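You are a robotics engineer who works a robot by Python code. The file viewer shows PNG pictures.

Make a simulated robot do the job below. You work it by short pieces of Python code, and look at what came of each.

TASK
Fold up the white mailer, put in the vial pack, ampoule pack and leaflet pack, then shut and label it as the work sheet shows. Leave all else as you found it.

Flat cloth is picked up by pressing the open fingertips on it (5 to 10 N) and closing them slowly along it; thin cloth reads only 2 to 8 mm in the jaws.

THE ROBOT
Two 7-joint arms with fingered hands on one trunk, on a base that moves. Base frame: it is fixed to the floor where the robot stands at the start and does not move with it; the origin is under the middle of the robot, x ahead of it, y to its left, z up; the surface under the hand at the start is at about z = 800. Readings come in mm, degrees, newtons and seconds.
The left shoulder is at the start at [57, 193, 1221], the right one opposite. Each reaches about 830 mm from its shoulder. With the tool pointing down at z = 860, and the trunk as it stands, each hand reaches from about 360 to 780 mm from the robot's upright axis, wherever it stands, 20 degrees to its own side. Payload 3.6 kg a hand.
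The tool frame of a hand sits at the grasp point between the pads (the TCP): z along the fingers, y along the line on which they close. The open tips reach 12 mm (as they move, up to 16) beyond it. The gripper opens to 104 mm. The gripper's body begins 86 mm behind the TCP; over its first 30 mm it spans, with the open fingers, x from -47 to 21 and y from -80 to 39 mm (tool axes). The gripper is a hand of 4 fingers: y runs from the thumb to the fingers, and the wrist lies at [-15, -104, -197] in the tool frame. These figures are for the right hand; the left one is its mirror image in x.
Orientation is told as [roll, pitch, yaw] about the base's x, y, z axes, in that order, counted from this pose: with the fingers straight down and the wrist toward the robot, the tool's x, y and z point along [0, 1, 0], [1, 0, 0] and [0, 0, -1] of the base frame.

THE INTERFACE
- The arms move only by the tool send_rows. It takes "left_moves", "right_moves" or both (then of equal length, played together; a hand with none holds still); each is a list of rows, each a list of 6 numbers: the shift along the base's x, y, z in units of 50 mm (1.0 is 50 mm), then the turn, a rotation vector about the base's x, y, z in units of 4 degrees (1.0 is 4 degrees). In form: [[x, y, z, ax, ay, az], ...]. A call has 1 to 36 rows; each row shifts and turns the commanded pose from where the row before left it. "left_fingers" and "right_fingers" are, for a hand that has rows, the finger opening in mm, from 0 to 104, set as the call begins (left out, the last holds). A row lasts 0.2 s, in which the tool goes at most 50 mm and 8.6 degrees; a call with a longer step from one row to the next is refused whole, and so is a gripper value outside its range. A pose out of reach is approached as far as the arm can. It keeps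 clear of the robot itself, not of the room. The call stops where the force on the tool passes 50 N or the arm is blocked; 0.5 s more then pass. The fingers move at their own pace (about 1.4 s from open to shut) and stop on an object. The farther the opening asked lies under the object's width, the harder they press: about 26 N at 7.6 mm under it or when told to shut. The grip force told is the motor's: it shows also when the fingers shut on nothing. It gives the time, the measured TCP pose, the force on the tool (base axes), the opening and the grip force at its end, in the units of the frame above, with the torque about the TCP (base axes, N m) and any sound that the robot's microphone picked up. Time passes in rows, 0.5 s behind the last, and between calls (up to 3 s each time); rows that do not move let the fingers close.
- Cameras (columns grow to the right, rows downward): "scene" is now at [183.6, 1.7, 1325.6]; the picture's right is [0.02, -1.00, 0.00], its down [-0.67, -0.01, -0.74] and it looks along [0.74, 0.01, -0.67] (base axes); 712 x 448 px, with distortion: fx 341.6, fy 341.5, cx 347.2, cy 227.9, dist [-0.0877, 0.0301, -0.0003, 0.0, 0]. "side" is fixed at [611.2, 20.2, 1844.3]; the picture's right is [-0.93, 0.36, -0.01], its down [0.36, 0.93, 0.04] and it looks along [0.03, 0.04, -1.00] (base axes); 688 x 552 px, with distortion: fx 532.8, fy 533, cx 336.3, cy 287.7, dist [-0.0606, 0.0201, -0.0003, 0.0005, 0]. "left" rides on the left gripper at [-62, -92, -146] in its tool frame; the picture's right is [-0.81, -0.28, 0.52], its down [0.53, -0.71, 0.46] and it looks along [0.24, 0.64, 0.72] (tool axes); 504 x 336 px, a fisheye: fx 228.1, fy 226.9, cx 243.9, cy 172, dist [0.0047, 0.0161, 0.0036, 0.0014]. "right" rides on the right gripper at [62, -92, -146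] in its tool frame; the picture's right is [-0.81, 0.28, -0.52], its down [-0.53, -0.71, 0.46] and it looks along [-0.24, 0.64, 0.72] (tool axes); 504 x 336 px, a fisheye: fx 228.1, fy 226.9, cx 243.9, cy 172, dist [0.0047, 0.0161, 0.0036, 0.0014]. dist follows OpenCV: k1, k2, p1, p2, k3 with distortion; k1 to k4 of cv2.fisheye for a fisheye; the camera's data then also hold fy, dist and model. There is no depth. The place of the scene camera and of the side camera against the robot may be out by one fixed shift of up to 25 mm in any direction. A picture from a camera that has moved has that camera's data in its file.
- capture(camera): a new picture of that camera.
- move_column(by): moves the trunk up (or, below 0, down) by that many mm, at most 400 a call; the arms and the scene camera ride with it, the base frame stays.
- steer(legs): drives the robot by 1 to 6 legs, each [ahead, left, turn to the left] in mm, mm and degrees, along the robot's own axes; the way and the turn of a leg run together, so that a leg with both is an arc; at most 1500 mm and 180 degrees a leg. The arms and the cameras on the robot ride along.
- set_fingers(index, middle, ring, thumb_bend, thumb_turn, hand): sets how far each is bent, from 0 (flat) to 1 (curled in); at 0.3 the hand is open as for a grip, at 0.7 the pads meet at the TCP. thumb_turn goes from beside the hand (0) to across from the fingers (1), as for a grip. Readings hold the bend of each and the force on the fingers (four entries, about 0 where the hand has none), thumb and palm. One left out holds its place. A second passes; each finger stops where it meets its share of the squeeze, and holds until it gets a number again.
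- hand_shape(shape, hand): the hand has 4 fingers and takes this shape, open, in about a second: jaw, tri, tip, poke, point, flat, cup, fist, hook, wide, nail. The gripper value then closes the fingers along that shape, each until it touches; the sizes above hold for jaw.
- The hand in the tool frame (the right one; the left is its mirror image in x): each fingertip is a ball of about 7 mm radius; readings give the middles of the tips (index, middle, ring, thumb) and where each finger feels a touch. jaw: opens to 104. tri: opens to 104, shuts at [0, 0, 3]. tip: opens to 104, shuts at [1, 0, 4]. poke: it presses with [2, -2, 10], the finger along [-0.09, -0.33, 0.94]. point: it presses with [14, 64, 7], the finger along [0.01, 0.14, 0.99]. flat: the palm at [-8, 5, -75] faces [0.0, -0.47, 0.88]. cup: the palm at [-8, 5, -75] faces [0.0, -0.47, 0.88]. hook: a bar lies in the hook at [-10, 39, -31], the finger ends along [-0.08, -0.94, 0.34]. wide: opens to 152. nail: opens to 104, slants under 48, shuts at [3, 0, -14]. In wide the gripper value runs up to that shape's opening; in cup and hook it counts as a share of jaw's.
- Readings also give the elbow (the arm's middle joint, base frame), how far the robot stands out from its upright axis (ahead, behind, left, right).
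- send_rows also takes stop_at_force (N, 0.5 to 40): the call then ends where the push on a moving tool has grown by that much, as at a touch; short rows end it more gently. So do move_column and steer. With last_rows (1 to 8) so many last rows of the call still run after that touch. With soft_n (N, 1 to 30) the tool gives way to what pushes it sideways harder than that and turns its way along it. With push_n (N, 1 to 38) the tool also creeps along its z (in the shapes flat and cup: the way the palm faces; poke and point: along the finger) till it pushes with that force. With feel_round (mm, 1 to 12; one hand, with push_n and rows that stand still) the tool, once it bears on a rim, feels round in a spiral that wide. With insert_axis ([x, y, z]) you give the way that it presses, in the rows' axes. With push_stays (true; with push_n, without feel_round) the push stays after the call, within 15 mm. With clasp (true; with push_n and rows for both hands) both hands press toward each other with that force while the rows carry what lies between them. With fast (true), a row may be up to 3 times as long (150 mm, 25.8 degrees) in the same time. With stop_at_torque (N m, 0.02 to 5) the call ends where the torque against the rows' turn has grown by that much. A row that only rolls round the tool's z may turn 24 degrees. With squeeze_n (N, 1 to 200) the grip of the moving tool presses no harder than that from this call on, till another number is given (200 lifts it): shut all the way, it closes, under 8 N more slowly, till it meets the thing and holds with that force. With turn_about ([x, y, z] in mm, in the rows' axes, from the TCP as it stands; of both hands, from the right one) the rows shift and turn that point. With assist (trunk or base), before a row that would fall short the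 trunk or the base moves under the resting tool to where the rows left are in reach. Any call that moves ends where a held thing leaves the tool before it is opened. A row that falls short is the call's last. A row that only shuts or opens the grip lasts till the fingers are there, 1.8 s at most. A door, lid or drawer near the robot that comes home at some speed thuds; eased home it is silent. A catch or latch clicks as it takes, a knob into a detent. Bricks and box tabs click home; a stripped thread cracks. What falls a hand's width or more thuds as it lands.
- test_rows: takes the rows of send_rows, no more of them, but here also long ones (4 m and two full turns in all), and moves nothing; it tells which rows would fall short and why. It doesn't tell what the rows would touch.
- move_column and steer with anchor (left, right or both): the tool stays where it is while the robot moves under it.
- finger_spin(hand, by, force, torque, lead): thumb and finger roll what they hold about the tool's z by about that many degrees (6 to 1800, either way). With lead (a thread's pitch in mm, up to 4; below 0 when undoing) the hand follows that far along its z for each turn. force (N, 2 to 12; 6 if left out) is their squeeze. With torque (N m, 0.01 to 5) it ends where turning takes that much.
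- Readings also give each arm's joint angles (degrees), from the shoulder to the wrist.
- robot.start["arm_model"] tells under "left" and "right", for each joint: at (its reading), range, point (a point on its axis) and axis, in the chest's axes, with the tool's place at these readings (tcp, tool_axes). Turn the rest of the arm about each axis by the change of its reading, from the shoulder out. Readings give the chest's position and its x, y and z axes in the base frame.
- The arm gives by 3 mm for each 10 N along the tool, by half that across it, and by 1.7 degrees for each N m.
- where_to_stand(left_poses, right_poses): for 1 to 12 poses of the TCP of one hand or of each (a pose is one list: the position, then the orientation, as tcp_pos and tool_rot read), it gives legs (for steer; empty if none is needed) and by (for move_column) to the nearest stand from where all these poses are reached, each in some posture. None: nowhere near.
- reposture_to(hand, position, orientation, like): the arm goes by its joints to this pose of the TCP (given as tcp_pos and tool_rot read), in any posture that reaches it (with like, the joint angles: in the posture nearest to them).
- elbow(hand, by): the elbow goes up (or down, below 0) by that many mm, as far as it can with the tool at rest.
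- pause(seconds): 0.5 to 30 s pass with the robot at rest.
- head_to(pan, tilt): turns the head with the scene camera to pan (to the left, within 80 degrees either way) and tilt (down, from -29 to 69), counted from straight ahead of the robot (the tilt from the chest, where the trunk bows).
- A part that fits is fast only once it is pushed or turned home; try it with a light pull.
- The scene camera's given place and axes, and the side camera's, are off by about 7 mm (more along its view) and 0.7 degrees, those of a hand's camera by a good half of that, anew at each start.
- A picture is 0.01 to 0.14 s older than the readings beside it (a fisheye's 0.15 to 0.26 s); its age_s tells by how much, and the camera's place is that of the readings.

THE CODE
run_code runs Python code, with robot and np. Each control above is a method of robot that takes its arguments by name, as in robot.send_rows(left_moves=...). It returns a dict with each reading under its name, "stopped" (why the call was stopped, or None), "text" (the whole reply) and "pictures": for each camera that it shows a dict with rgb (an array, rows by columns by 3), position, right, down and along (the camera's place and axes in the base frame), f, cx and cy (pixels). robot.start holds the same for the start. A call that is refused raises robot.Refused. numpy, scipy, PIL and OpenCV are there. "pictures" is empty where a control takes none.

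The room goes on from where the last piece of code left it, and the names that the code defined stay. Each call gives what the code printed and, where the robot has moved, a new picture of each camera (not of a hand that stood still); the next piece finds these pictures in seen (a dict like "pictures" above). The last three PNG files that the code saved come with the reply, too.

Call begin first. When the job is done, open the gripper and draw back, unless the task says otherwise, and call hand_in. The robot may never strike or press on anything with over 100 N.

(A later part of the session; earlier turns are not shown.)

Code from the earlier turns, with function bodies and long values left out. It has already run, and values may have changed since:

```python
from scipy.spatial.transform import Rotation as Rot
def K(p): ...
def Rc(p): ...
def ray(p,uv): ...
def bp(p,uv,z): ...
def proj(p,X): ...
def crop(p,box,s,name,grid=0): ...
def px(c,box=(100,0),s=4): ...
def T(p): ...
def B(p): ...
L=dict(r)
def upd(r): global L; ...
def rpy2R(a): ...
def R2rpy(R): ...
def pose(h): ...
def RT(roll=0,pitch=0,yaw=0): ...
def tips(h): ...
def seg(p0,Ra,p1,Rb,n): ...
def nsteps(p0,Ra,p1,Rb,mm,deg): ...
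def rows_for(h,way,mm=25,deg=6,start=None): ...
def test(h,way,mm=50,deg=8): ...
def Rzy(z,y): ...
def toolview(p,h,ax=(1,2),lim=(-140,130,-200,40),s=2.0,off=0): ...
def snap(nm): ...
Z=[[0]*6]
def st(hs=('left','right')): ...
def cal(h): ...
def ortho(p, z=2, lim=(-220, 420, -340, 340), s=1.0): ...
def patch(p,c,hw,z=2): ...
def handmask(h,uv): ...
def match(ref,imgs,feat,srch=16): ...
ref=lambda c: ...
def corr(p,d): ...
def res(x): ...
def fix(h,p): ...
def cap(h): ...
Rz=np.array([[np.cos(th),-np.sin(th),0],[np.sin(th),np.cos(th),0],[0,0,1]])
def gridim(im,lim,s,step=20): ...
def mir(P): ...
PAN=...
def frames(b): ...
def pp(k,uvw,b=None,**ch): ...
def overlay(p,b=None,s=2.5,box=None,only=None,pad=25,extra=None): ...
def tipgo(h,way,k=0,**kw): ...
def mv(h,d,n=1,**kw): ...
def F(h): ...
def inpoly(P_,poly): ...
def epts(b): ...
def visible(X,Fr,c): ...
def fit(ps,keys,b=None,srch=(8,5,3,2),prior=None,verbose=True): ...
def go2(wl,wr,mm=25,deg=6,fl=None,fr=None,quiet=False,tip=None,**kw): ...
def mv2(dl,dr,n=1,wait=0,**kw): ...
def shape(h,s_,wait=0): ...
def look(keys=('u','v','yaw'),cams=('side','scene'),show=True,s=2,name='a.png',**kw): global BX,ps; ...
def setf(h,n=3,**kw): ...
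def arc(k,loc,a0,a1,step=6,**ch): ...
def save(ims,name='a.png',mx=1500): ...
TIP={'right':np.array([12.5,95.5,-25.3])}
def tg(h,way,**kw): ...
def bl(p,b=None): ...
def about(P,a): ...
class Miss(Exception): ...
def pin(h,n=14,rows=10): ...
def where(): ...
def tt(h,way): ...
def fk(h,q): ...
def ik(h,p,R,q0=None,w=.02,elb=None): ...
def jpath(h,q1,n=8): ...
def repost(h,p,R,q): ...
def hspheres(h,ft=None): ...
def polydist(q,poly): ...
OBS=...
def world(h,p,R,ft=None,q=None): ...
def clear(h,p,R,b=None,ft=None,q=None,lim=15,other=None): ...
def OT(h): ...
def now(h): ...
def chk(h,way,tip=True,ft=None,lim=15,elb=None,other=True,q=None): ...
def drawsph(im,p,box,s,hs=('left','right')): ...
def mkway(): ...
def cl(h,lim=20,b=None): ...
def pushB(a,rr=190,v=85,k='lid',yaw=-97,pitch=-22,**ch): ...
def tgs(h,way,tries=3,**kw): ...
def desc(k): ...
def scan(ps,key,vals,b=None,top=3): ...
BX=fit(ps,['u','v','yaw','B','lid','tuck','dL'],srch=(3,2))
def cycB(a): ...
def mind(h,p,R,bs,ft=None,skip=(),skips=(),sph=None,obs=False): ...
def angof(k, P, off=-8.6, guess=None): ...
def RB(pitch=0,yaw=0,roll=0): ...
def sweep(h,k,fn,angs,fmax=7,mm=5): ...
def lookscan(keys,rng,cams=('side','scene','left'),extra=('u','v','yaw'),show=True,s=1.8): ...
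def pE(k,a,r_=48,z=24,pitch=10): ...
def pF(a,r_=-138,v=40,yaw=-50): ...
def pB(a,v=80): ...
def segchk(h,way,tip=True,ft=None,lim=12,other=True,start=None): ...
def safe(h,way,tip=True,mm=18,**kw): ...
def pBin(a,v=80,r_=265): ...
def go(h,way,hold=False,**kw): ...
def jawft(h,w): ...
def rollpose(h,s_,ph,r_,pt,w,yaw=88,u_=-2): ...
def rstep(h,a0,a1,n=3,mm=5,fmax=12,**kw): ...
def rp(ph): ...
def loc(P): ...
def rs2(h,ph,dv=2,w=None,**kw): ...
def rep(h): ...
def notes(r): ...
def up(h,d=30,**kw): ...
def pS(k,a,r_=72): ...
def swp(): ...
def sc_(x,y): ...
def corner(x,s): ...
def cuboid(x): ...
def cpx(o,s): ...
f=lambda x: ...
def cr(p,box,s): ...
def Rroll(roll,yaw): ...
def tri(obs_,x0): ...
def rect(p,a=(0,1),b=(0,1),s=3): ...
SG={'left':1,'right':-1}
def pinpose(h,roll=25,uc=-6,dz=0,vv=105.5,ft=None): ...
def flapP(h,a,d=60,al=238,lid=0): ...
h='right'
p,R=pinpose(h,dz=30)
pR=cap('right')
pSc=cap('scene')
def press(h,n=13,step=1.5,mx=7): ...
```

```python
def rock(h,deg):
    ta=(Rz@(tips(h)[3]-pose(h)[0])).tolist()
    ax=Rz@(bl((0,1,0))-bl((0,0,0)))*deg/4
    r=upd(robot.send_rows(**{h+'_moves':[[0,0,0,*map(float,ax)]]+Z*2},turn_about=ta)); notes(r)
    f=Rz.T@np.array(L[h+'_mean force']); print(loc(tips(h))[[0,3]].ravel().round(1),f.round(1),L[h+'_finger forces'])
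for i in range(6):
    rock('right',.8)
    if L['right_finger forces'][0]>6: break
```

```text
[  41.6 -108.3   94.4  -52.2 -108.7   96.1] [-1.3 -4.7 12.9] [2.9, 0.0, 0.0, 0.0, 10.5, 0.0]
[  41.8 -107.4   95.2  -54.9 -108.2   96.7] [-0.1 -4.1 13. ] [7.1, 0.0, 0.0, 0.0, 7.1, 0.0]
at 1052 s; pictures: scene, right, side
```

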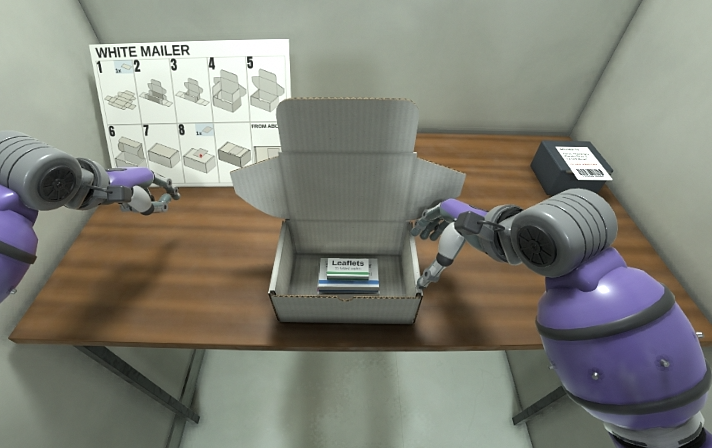

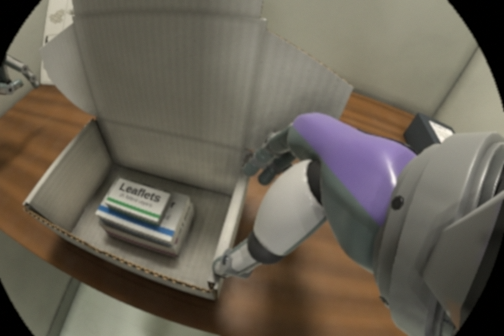

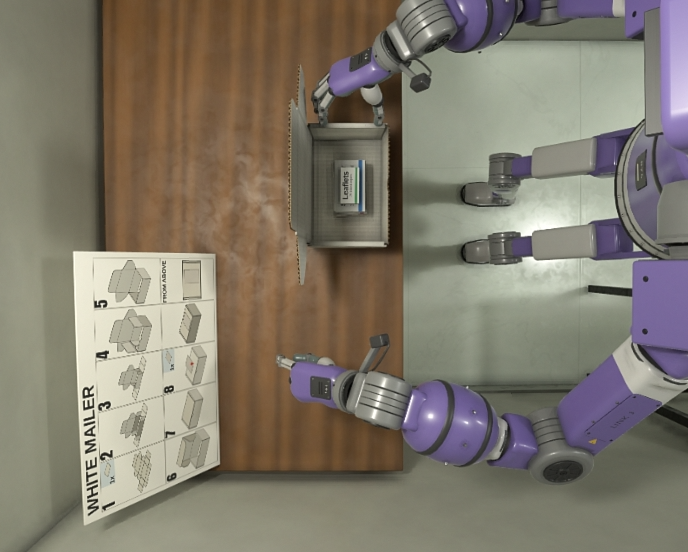

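```python
h='left'; Rf=RB(-25,-70)
way=[((30,400,175),RB(-12,-35)),((22,335,172),Rf),((18,277,170),Rf)]
chk(h,way)
safe(h,way,mm=16)
print(L['left_fingertips'],TIP[h])
def flapgo(h,seq,mm=6,d=60):
    tgs(h,[(flapP(h,a,d=d,lid=l),None) for a,l in seq],mm=mm,deg=4,quiet=True)
    print(seq[-1],'tip',loc(tips(h)[0]).round(1),'F',F(h),L[h+'_finger forces'][0],'pin',F(OT(h)),L[OT(h)+'_finger forces'])
flapgo(h,[(0,0),(8,5),(18,10),(30,11)])
flapgo(h,[(40,10),(50,9),(60,8)])
lookscan(['lid','dL'],[np.arange(-10,25,2),np.arange(30,90,3)],cams=('side','scene','right'))
```

```text
[ 30 400 175]   
[ 22 335 172]   
[ 18 277 170]   dL:idx2=10
 seg 2 dL:idx2=10@1.0
left p [ 10.2 336.  142.7] rpy [  0.1 -25.1 -70.9] F [ 0.8  0.3 -0.1] w 96.0 ff [0.0, 0.0, 0.0, 0.1, 0.0, 0.0] j [66, 36, -20, 65, 98, -79, -71] elb [-317.  488.  243.] out [465.0, 384.0]
[[-13.8, 61.9, -1.1], [10.6, -6.9, -57.9], [25.3, -10.1, -62.7], [-18.5, 31.1, -26.7]] [-13.8  61.9  -1.1]
(30, 11) tip [ 40.9 152.2 163. ] F [1.9 2.1 0.3] 2.2 pin [ 1.9 -4.4 12.1] [0.8, 0.0, 0.0, 0.0, 11.3, 0.0]
  >> stopped in row 6 (right hand): the held thing left the tool; the commanded pose is now the measured one
left p [-60.  317.9 136.1] rpy [  0.2 -25.1 -70.9] F [0.7 0.2 0.1] w 0.1 ff [0.1, 0.0, 0.1, 0.0, 0.5, 0.0] j [49, 43, -16, 89, 101, -72, -62] elb [-389.  521.  223.] out [482.0, 384.0]
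STOPPED stopped in row 6 (right hand): the held thing left the tool; the commanded pose is now the measured one
(60, 8) tip [ 15.1 133.3 161.5] F [0.6 0.3 0.2] 0.1 pin [ 0.3 -0.7  1. ] [0.0, 0.0, 0.0, 0.1, 1.4, 0.0]
scan lid [(-9.0, 1260)]
scan dL [(31.0, 239)]
{'u': -86.6, 'v': 118.6, 'yaw': 0.4, 'lid': -13.0, 'dL': 8.6} n 133 med 0.71
at 1063 s; pictures: scene, left, side, a.png
```

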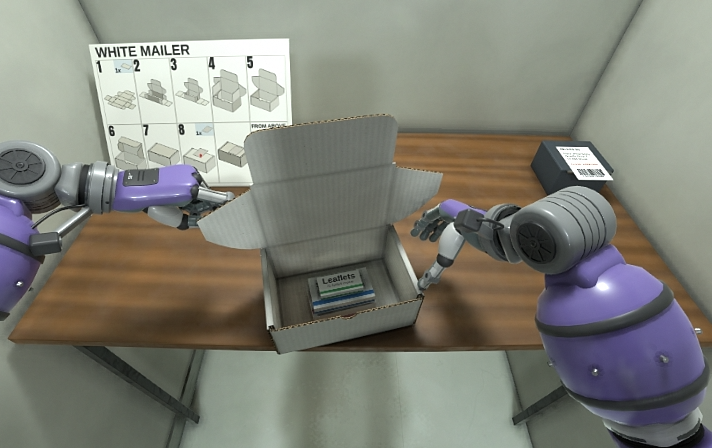

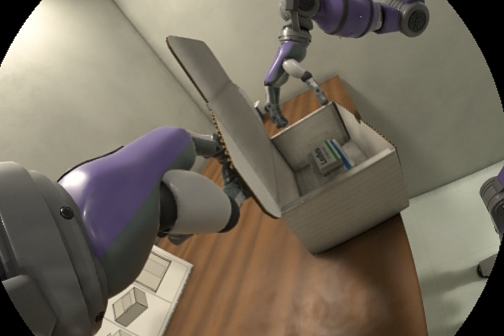

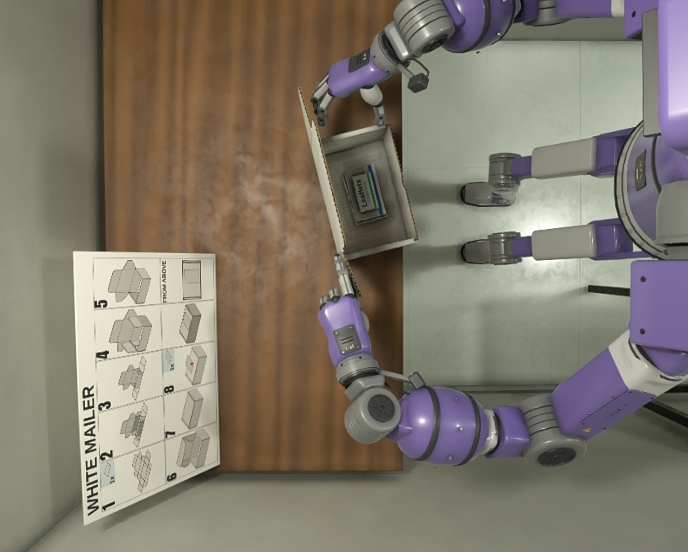

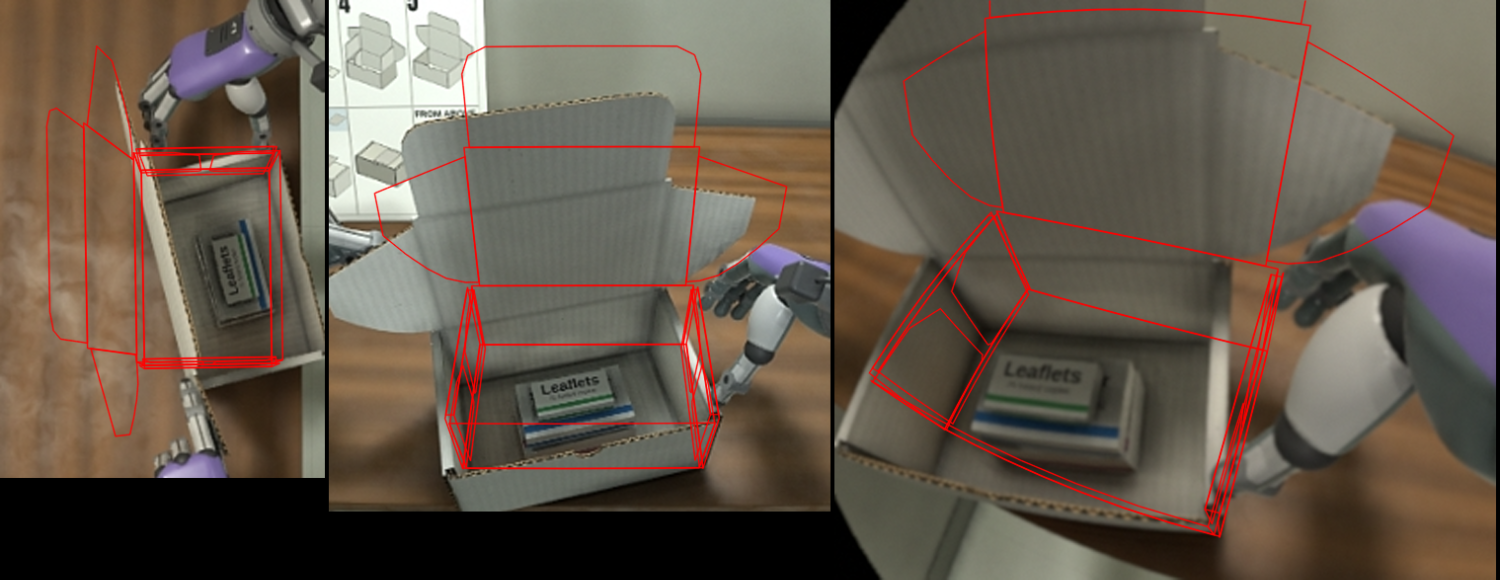

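```python
mv('left',(12,6,0),2); mv('left',(14,12,0),2); mv('left',(15,60,0),4)
mv('right',(0,-2,10),2); mv('right',(0,-30,25),3)
st()
BX.update(u=-113,v=109,yaw=16,lid=2,dL=3)
look(keys=('u','v','yaw','lid','dL'),cams=('side','scene'),s=2.5,srch=(12,8,5,3,2))
```

```text
left p [-30.1 385.4 138.1] rpy [ -0.4 -25.3 -70.7] F [ 0.1 -0.1  0.9] w 96.2 ff [0.0, 0.1, 0.1, 0.0, 0.1, 0.0] j [58, 43, -15, 70, 104, -81, -73] elb [-357.  522.  244.] out [514.0, 406.0]
right p [-88.3 -27.8 133.4] rpy [25.3  2.6 -4.1] F [-0.5 -0.6  0.1] w 82.8 ff [0.0, 0.0, 0.0, 0.1, 0.0, 0.0] j [38, 28, -9, 122, 37, -85, 40] elb [-416. -214.  156.] out [514.0, 406.0]
{'u': -117.0, 'v': 129.3, 'yaw': 13.8, 'lid': 1.9, 'dL': 4.8} n 470 med 0.28
at 1068 s; pictures: scene, right, left, side, a.png
```

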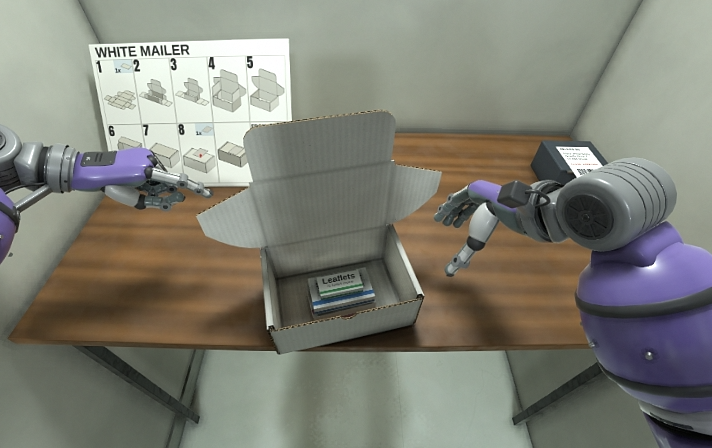

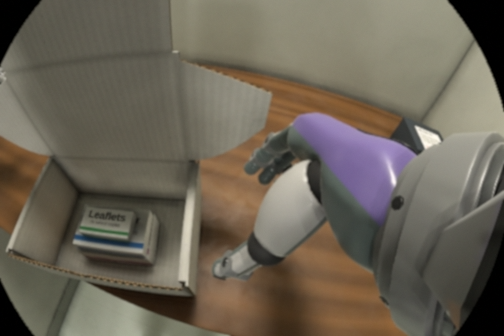

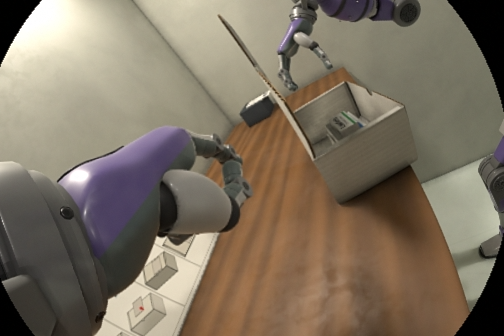

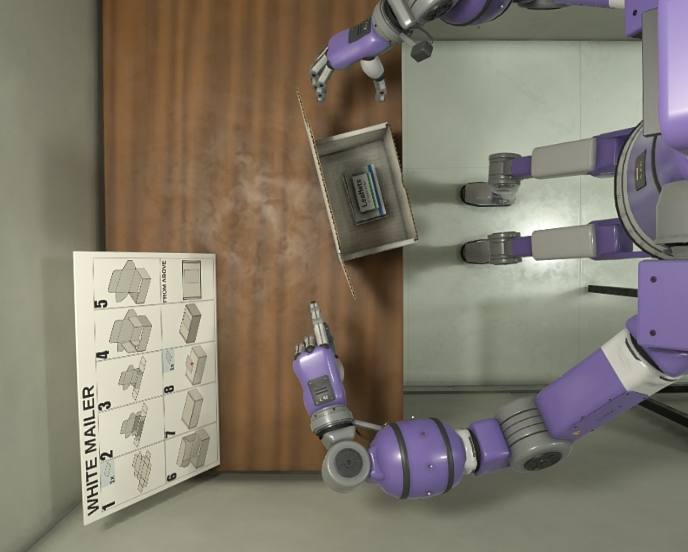

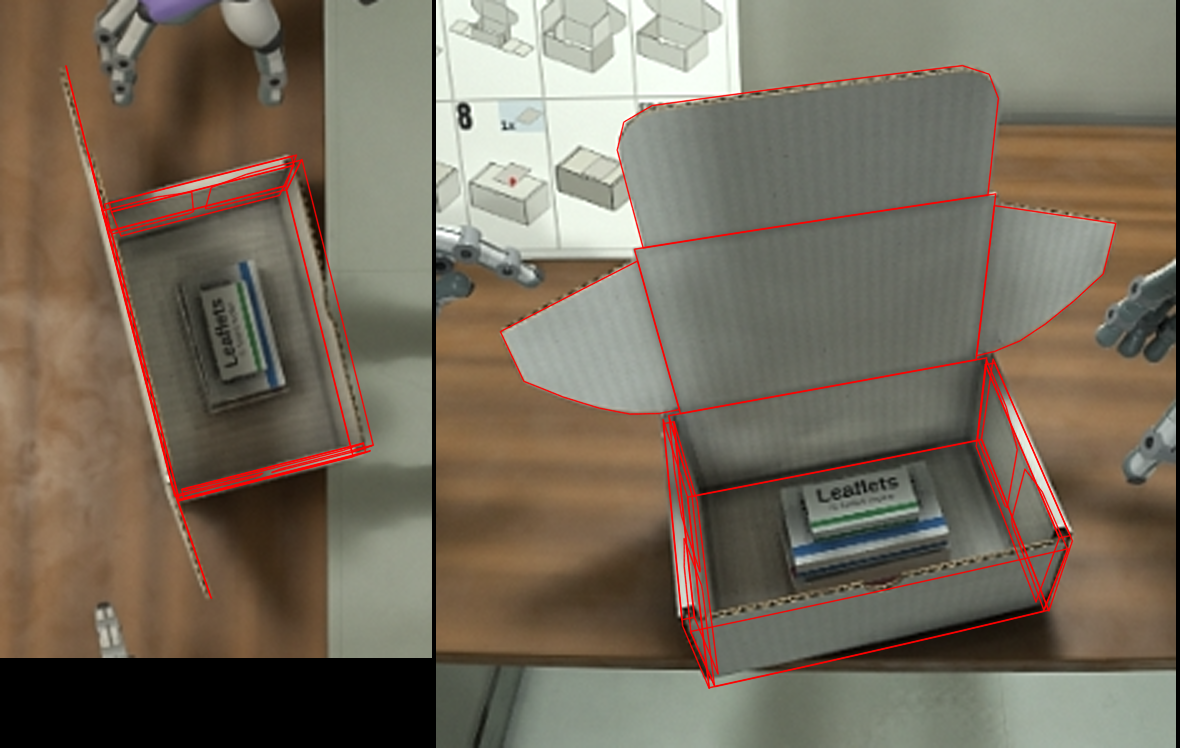

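```python
BX['F']=91
look(keys=('u','v','yaw','lid','dL','F','B','tuck'),cams=('side','scene','right'),s=2.5,srch=(5,3,2))
h='right'
go(h,[((-110,-120,130),Rroll(40,5))],mm=18)
shape(h,'wide'); r=upd(robot.send_rows(right_moves=Z*5,right_fingers=152)); upd(robot.pause(seconds=.5)); print(L['right_fingertips'],L['right_gripper_width'])
pSd=cap('side'); pSc=cap('scene'); pR=cap('right')
save([cr(pSd,(250,0,450,150),4),cr(pSc,(420,150,712,330),3)],'b.png',mx=1800)
```

```text
{'u': -115.2, 'v': 129.8, 'yaw': 13.7, 'lid': 0.3, 'dL': 4.6, 'F': 90.9, 'B': 89.4, 'tuck': 0.2} n 587 med 0.25
right p [-109.2 -119.1  129.3] rpy [40.1  0.2  4.8] F [-0.2 -0.7  0.2] w 82.8 ff [0.1, 0.0, 0.1, 0.0, 0.0, 0.1] j [26, 36, 12, 109, 72, -75, 15] elb [-476. -259.  167.] out [514.0, 475.0]
[[5.8, 82.6, -14.4], [-10.9, 83.5, -13.2], [-27.0, 84.0, -17.8], [0.0, -84.7, -15.2]] 151.4
at 1072 s; pictures: scene, right, side, a.png, b.png
```

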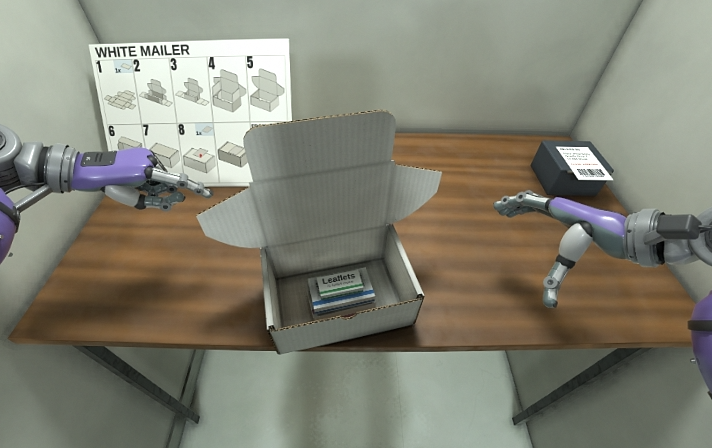

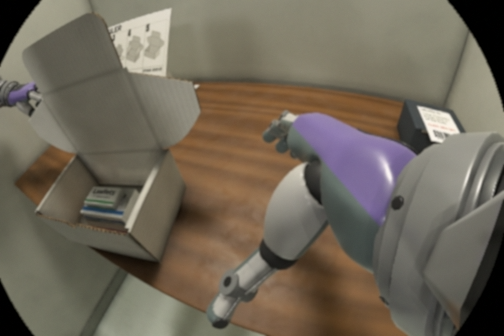

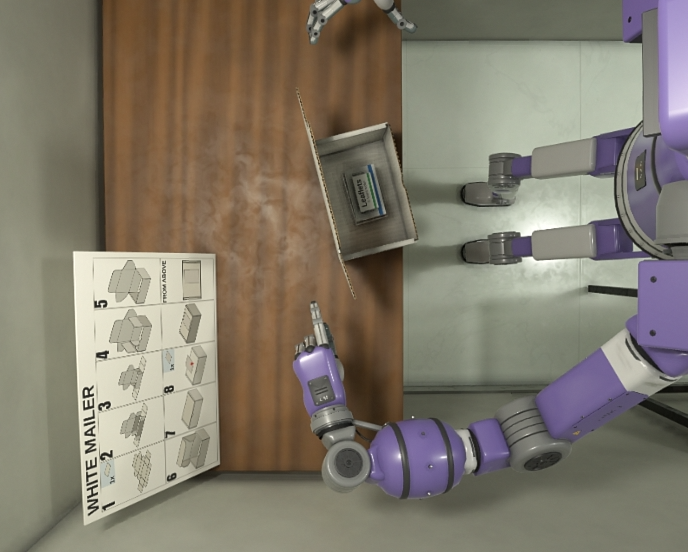

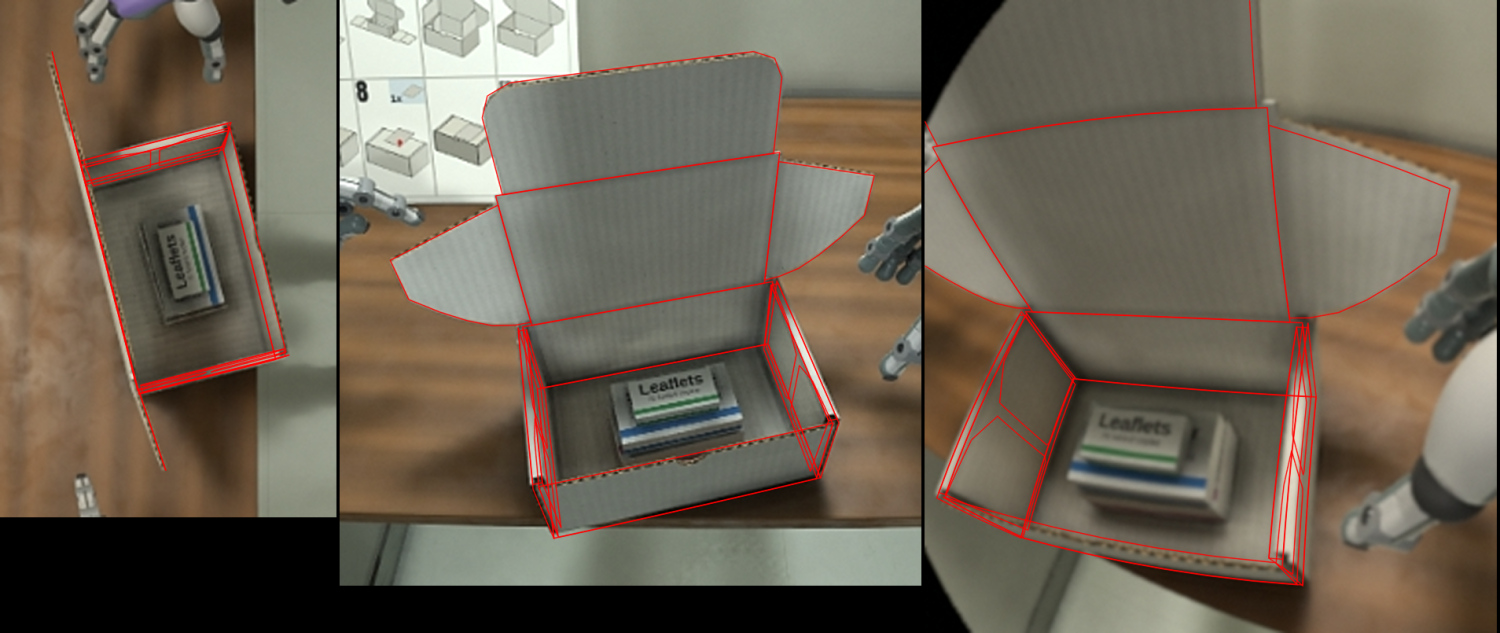

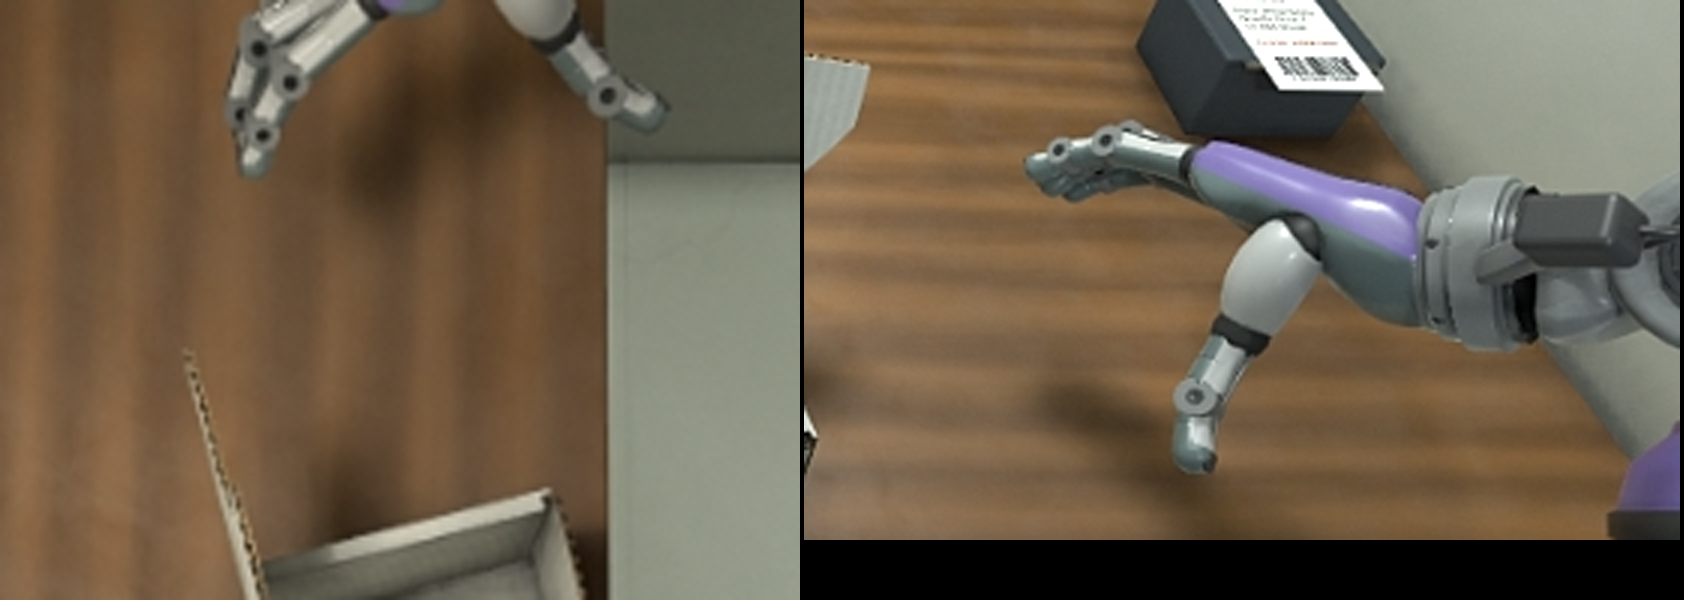

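```python
def setstack(): 
    C=bl(np.array([(a,b,0) for a in (-38,32) for b in (-52,52)])); OBS.pop('stack',None)
setstack()
PAN['stk']=('base',[(-38,-52),(32,-52),(32,52),(-38,52)],(0,0),(1,0)) if False else None
PAN.pop('stk')
h='right'
shape(h,'jaw'); upd(robot.send_rows(right_moves=Z*6,right_fingers=24)); upd(robot.pause(seconds=.5)); print(L['right_fingertips'])
def fwall(h,z=68,v=45): return bl((-70+(BX['F']-90)*np.pi/180*64,-SG[h]*v,z)),RB()
way=[((-170,-20,150),Rroll(10,8)),fwall(h,135),fwall(h,105)]
chk(h,way+[fwall(h)],tip=False,lim=20)
safe(h,way,tip=False,mm=20)
pR=cap('right'); save([overlay(pR,s=3,only=['F','sL'],extra=tips(h))],'a.png')
```

```text
[[6.5, 19.1, 3.8], [-10.7, 18.4, 4.4], [-27.1, 19.1, 0.3], [-0.5, -19.9, 2.7]]
[-170  -20  150]   
[-193.  157.  137.]   
[-193.  157.  107.]   F:midT=14
[-193.  157.   70.]   F:midT=10
right p [-195.   156.4  107.5] rpy [ 0.1  0.  13.9] F [-0.9  0.1 -0.6] w 22.9 ff [0.0, 0.0, 0.0, 0.0, 0.0, 0.1] j [50, 13, -57, 129, 4, -106, 48] elb [-357. -121.  149.] out [514.0, 316.0]
at 1080 s; pictures: scene, right, side, a.png
```

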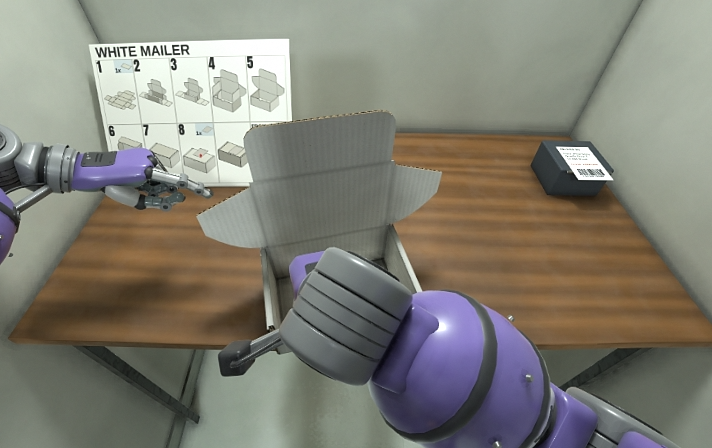

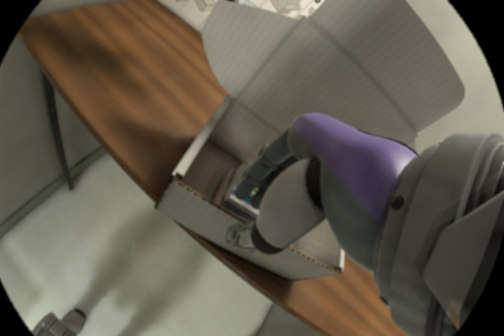

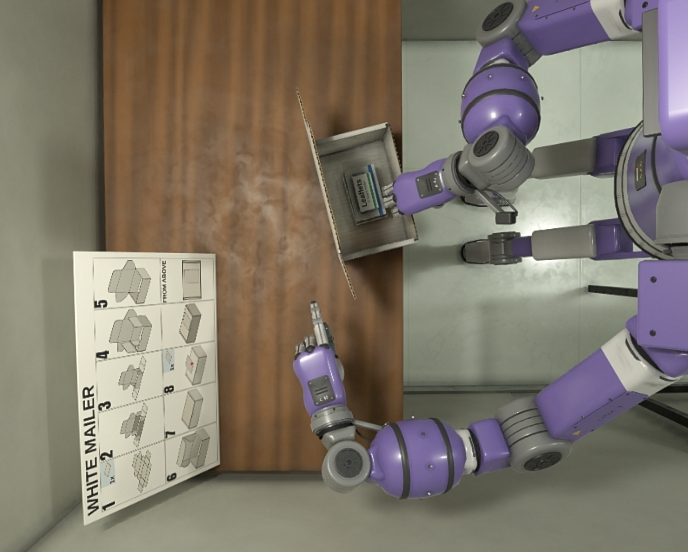

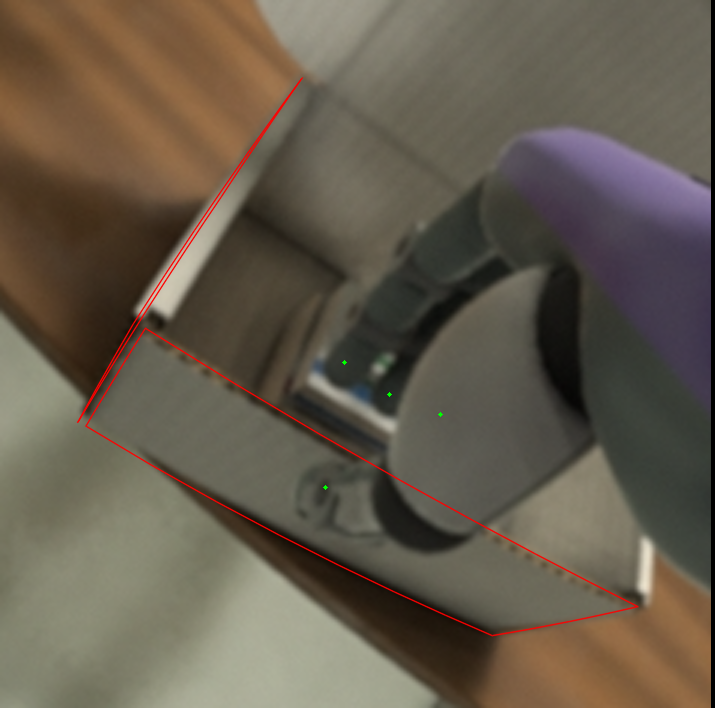

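```python
go(h,[fwall(h,70)],mm=5,stop_at_force=3)
r=upd(robot.send_rows(right_moves=Z*6,right_fingers=0)); notes(r); st(h); print(loc(tips(h)),L['right_fingertips'])
def movebox(h,u,v,yaw,mm=3.5,deg=1,n=4):
    p,R=pose(h); c=np.array([BX['u'],BX['v'],0]); way=[]
    for s_ in np.linspace(0,1,n+1)[1:]:
        Q=Rot.from_euler('z',(yaw-BX['yaw'])*s_,degrees=True).as_matrix()
        way.append((c+(np.array([u,v,0])-c)*s_+Q@(p-c),Q@R))
    go(h,way,mm=mm,deg=deg,hold=True); BX.update(u=u,v=v,yaw=yaw)
movebox(h,-72,117,0)
look(keys=('u','v','yaw','lid','dL'),cams=('side','scene'),s=2.5,srch=(12,8,5,3,2))
```

```text
right p [-191.4  157.1   71.4] rpy [ 0.2  0.  13.9] F [0.2 0.2 0.3] w 22.9 ff [0.0, 0.1, 0.1, 0.1, 0.0, 0.0] j [48, 16, -59, 126, 2, -99, 50] elb [-372. -128.  145.] out [514.0, 325.0]
right p [-192.7  157.5   71.7] rpy [ 0.3 -0.1 14.2] F [0.6 1.8 1.6] w 0.0 ff [15.4, 6.5, 3.7, 0.1, 25.0, 0.0] j [48, 16, -59, 126, 2, -99, 50] elb [-372. -128.  145.] out [514.0, 325.0]
[[-65.8  51.2  65.4]
 [-63.   33.4  65.6]
 [-64.4  18.1  69.5]
 [-76.8  45.   66.4]] [[5.9, 3.0, 4.3], [-12.0, 5.7, 4.0], [-27.2, 4.2, 0.1], [-0.3, -8.0, 3.3]]
right p [-139.5  162.    72.2] rpy [-0.1 -0.2  0.3] F [-1.1 -1.2  0. ] w 0.0 ff [15.5, 5.2, 3.4, 0.0, 24.6, 0.0] j [51, 8, -56, 114, -4, -102, 56] elb [-355.  -93.  149.] out [514.0, 285.0]
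{'u': -75.7, 'v': 115.7, 'yaw': -0.8, 'lid': -0.9, 'dL': 2.7} n 383 med 0.45
at 1088 s; pictures: scene, right, side, a.png
```

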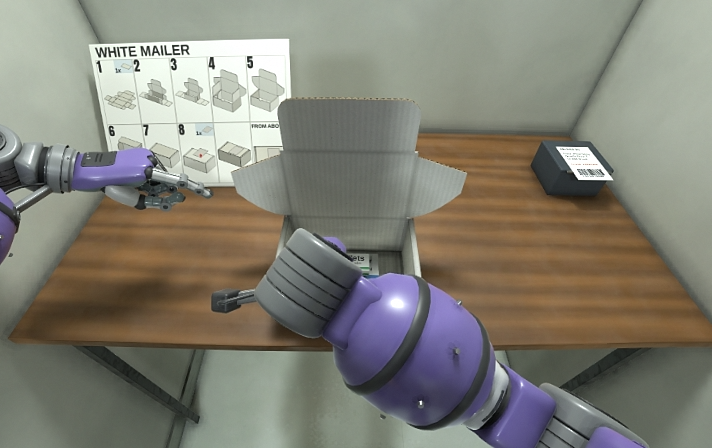

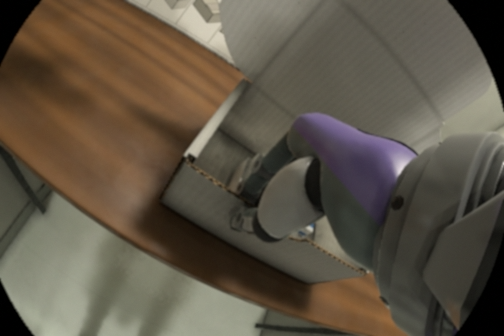

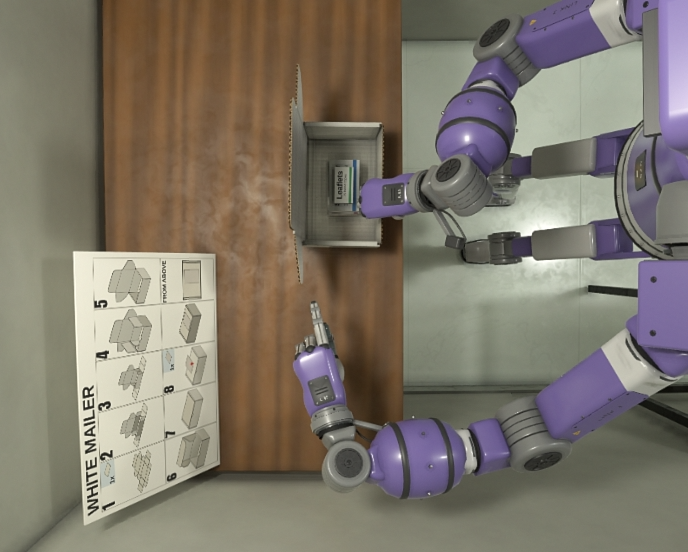

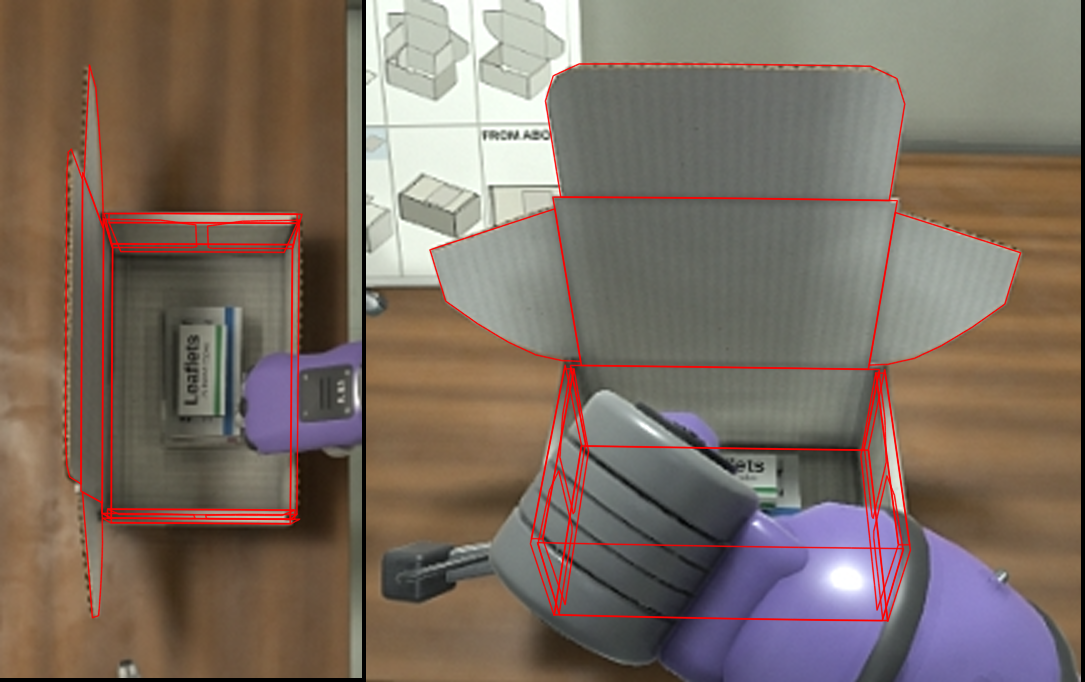

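```python
h='left'; Rf=RB(-25,-70)
P0_=flapP(h,0,d=66)
way=[(P0_+[14,55,0],Rf),(P0_+[14,0,0],Rf)]
safe(h,way,mm=14)
flapgo(h,[(3,0),(8,5),(16,10)],d=66)
flapgo(h,[(26,13),(36,13)],d=66)
BX.update(lid=12,dL=34)
look(keys=('u','v','yaw','lid','dL'),cams=('side','scene'),s=2.5,srch=(12,8,5,3,2))
```

```text
left p [ 17.3 334.1 141. ] rpy [  0.3 -25.  -70.5] F [-0.1  0.5 -0.2] w 96.2 ff [0.0, 0.0, 0.1, 0.0, 0.0, 0.0] j [67, 35, -19, 64, 98, -79, -72] elb [-313.  485.  244.] out [464.0, 285.0]
(16, 10) tip [ 48.8 163.3 164.6] F [ 1.6  0.3 -0.1] 1.4 pin [-1.9 -0.3  0.5] [15.4, 4.2, 3.4, 0.0, 24.7, 0.0]
(36, 13) tip [ 23.2 156.8 160.7] F [ 1.6  0.6 -0.2] 1.8 pin [-1.8  0.2  0.1] [15.4, 3.9, 3.3, 0.1, 25.3, 0.0]
{'u': -72.8, 'v': 116.5, 'yaw': -0.1, 'lid': 11.7, 'dL': 36.9} n 448 med 0.3
at 1094 s; pictures: scene, left, side, a.png
```

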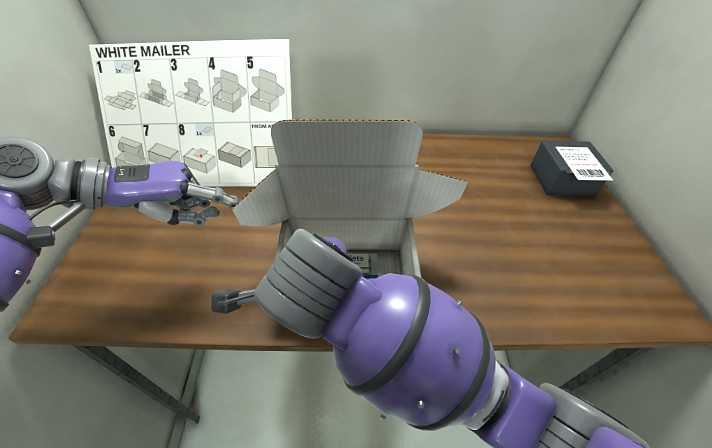

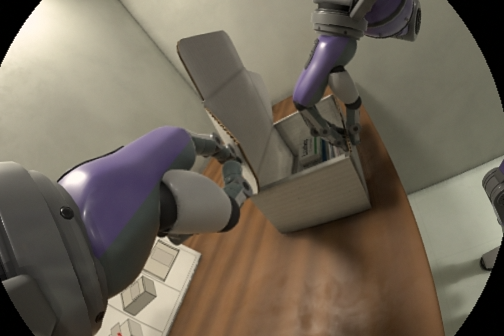

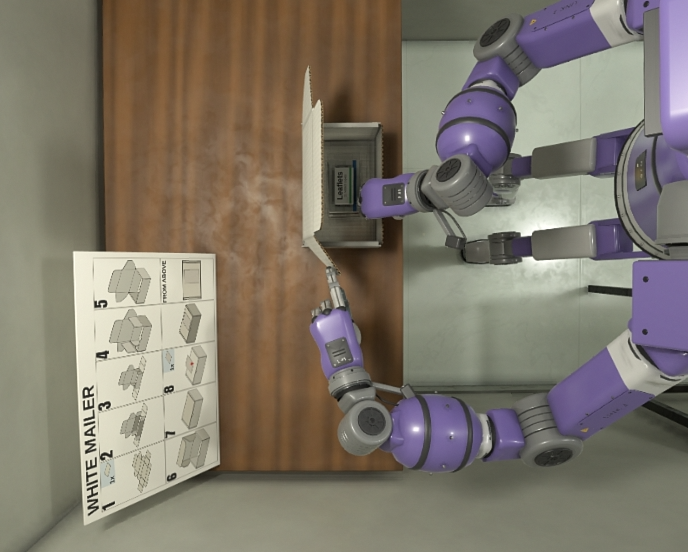

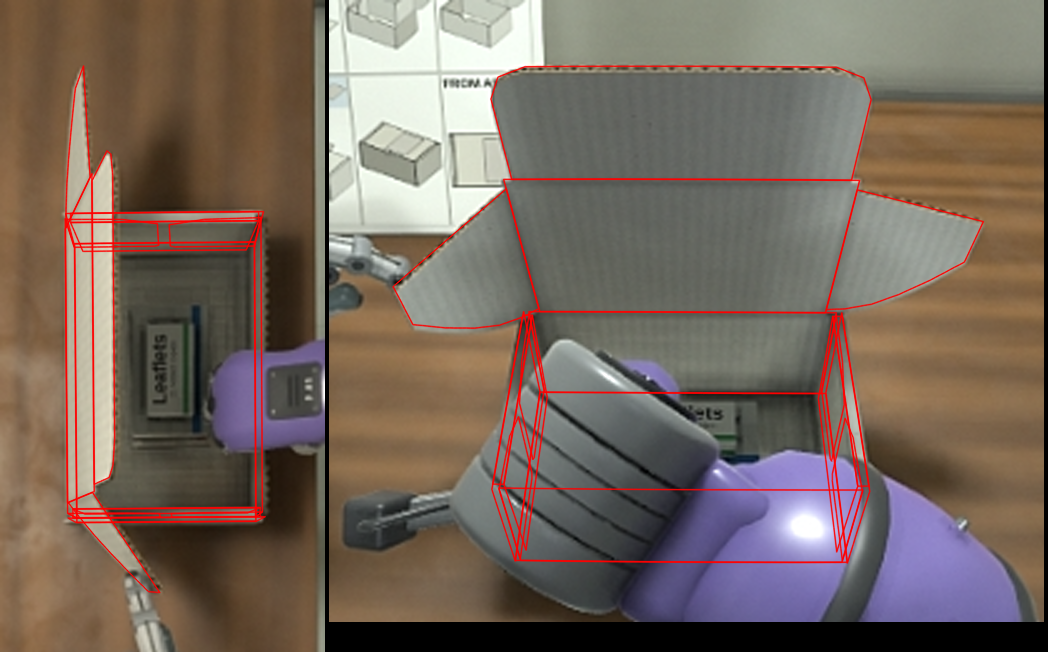

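```python
flapgo(h,[(48,12),(60,10),(72,8)],d=65)
flapgo(h,[(84,6),(96,4),(106,3)],d=64)
BX.update(lid=3,dL=106)
look(keys=('lid','dL'),cams=('side','scene'),s=2.5,srch=(8,5,3,2),name='a.png')
flapgo(h,[(112,2),(117,2)],d=64)
BX.update(lid=2,dL=117)
look(keys=('lid','dL'),cams=('side','scene'),s=2.5,srch=(8,5,3,2),name='b.png')
flapgo(h,[(105,2),(92,2),(80,2),(68,2)],d=64)
BX.update(lid=2,dL=80)
lookscan(['dL'],[np.arange(65,100,2)],cams=('side','scene'),extra=('lid',),s=2.5)
```

```text
(72, 8) tip [  1.3 123.9 158.1] F [0.4 1.4 0.1] 1.5 pin [-0.8 -1.4  0.4] [16.1, 4.1, 3.6, 0.0, 24.9, 0.0]
(106, 3) tip [  3.5  85.9 166.2] F [-0.8  0.4 -0.2] 1.3 pin [ 0.9 -1.2  0.1] [17.5, 4.1, 3.0, 0.1, 24.2, 0.0]
{'lid': 2.8, 'dL': 100.8} n 340 med 0.5
(117, 2) tip [  7.3  77.8 164.6] F [0.5 0.9 0.9] 1.5 pin [ 0.8 -1.1 -0.3] [17.6, 4.3, 3.0, 0.1, 24.1, 0.0]
{'lid': 1.9, 'dL': 102.3} n 363 med 0.5
(68, 2) tip [ 14.9 127.3 165.3] F [-0.8 -0.5 -0.3] 0.1 pin [ 0.  -0.3  0.3] [18.6, 4.0, 2.4, 0.1, 24.5, 0.0]
scan dL [(65.0, 375)]
{'lid': 0.9, 'dL': 63.1} n 344 med 0.53
at 1102 s; pictures: scene, left, side, b.png, a.png
```

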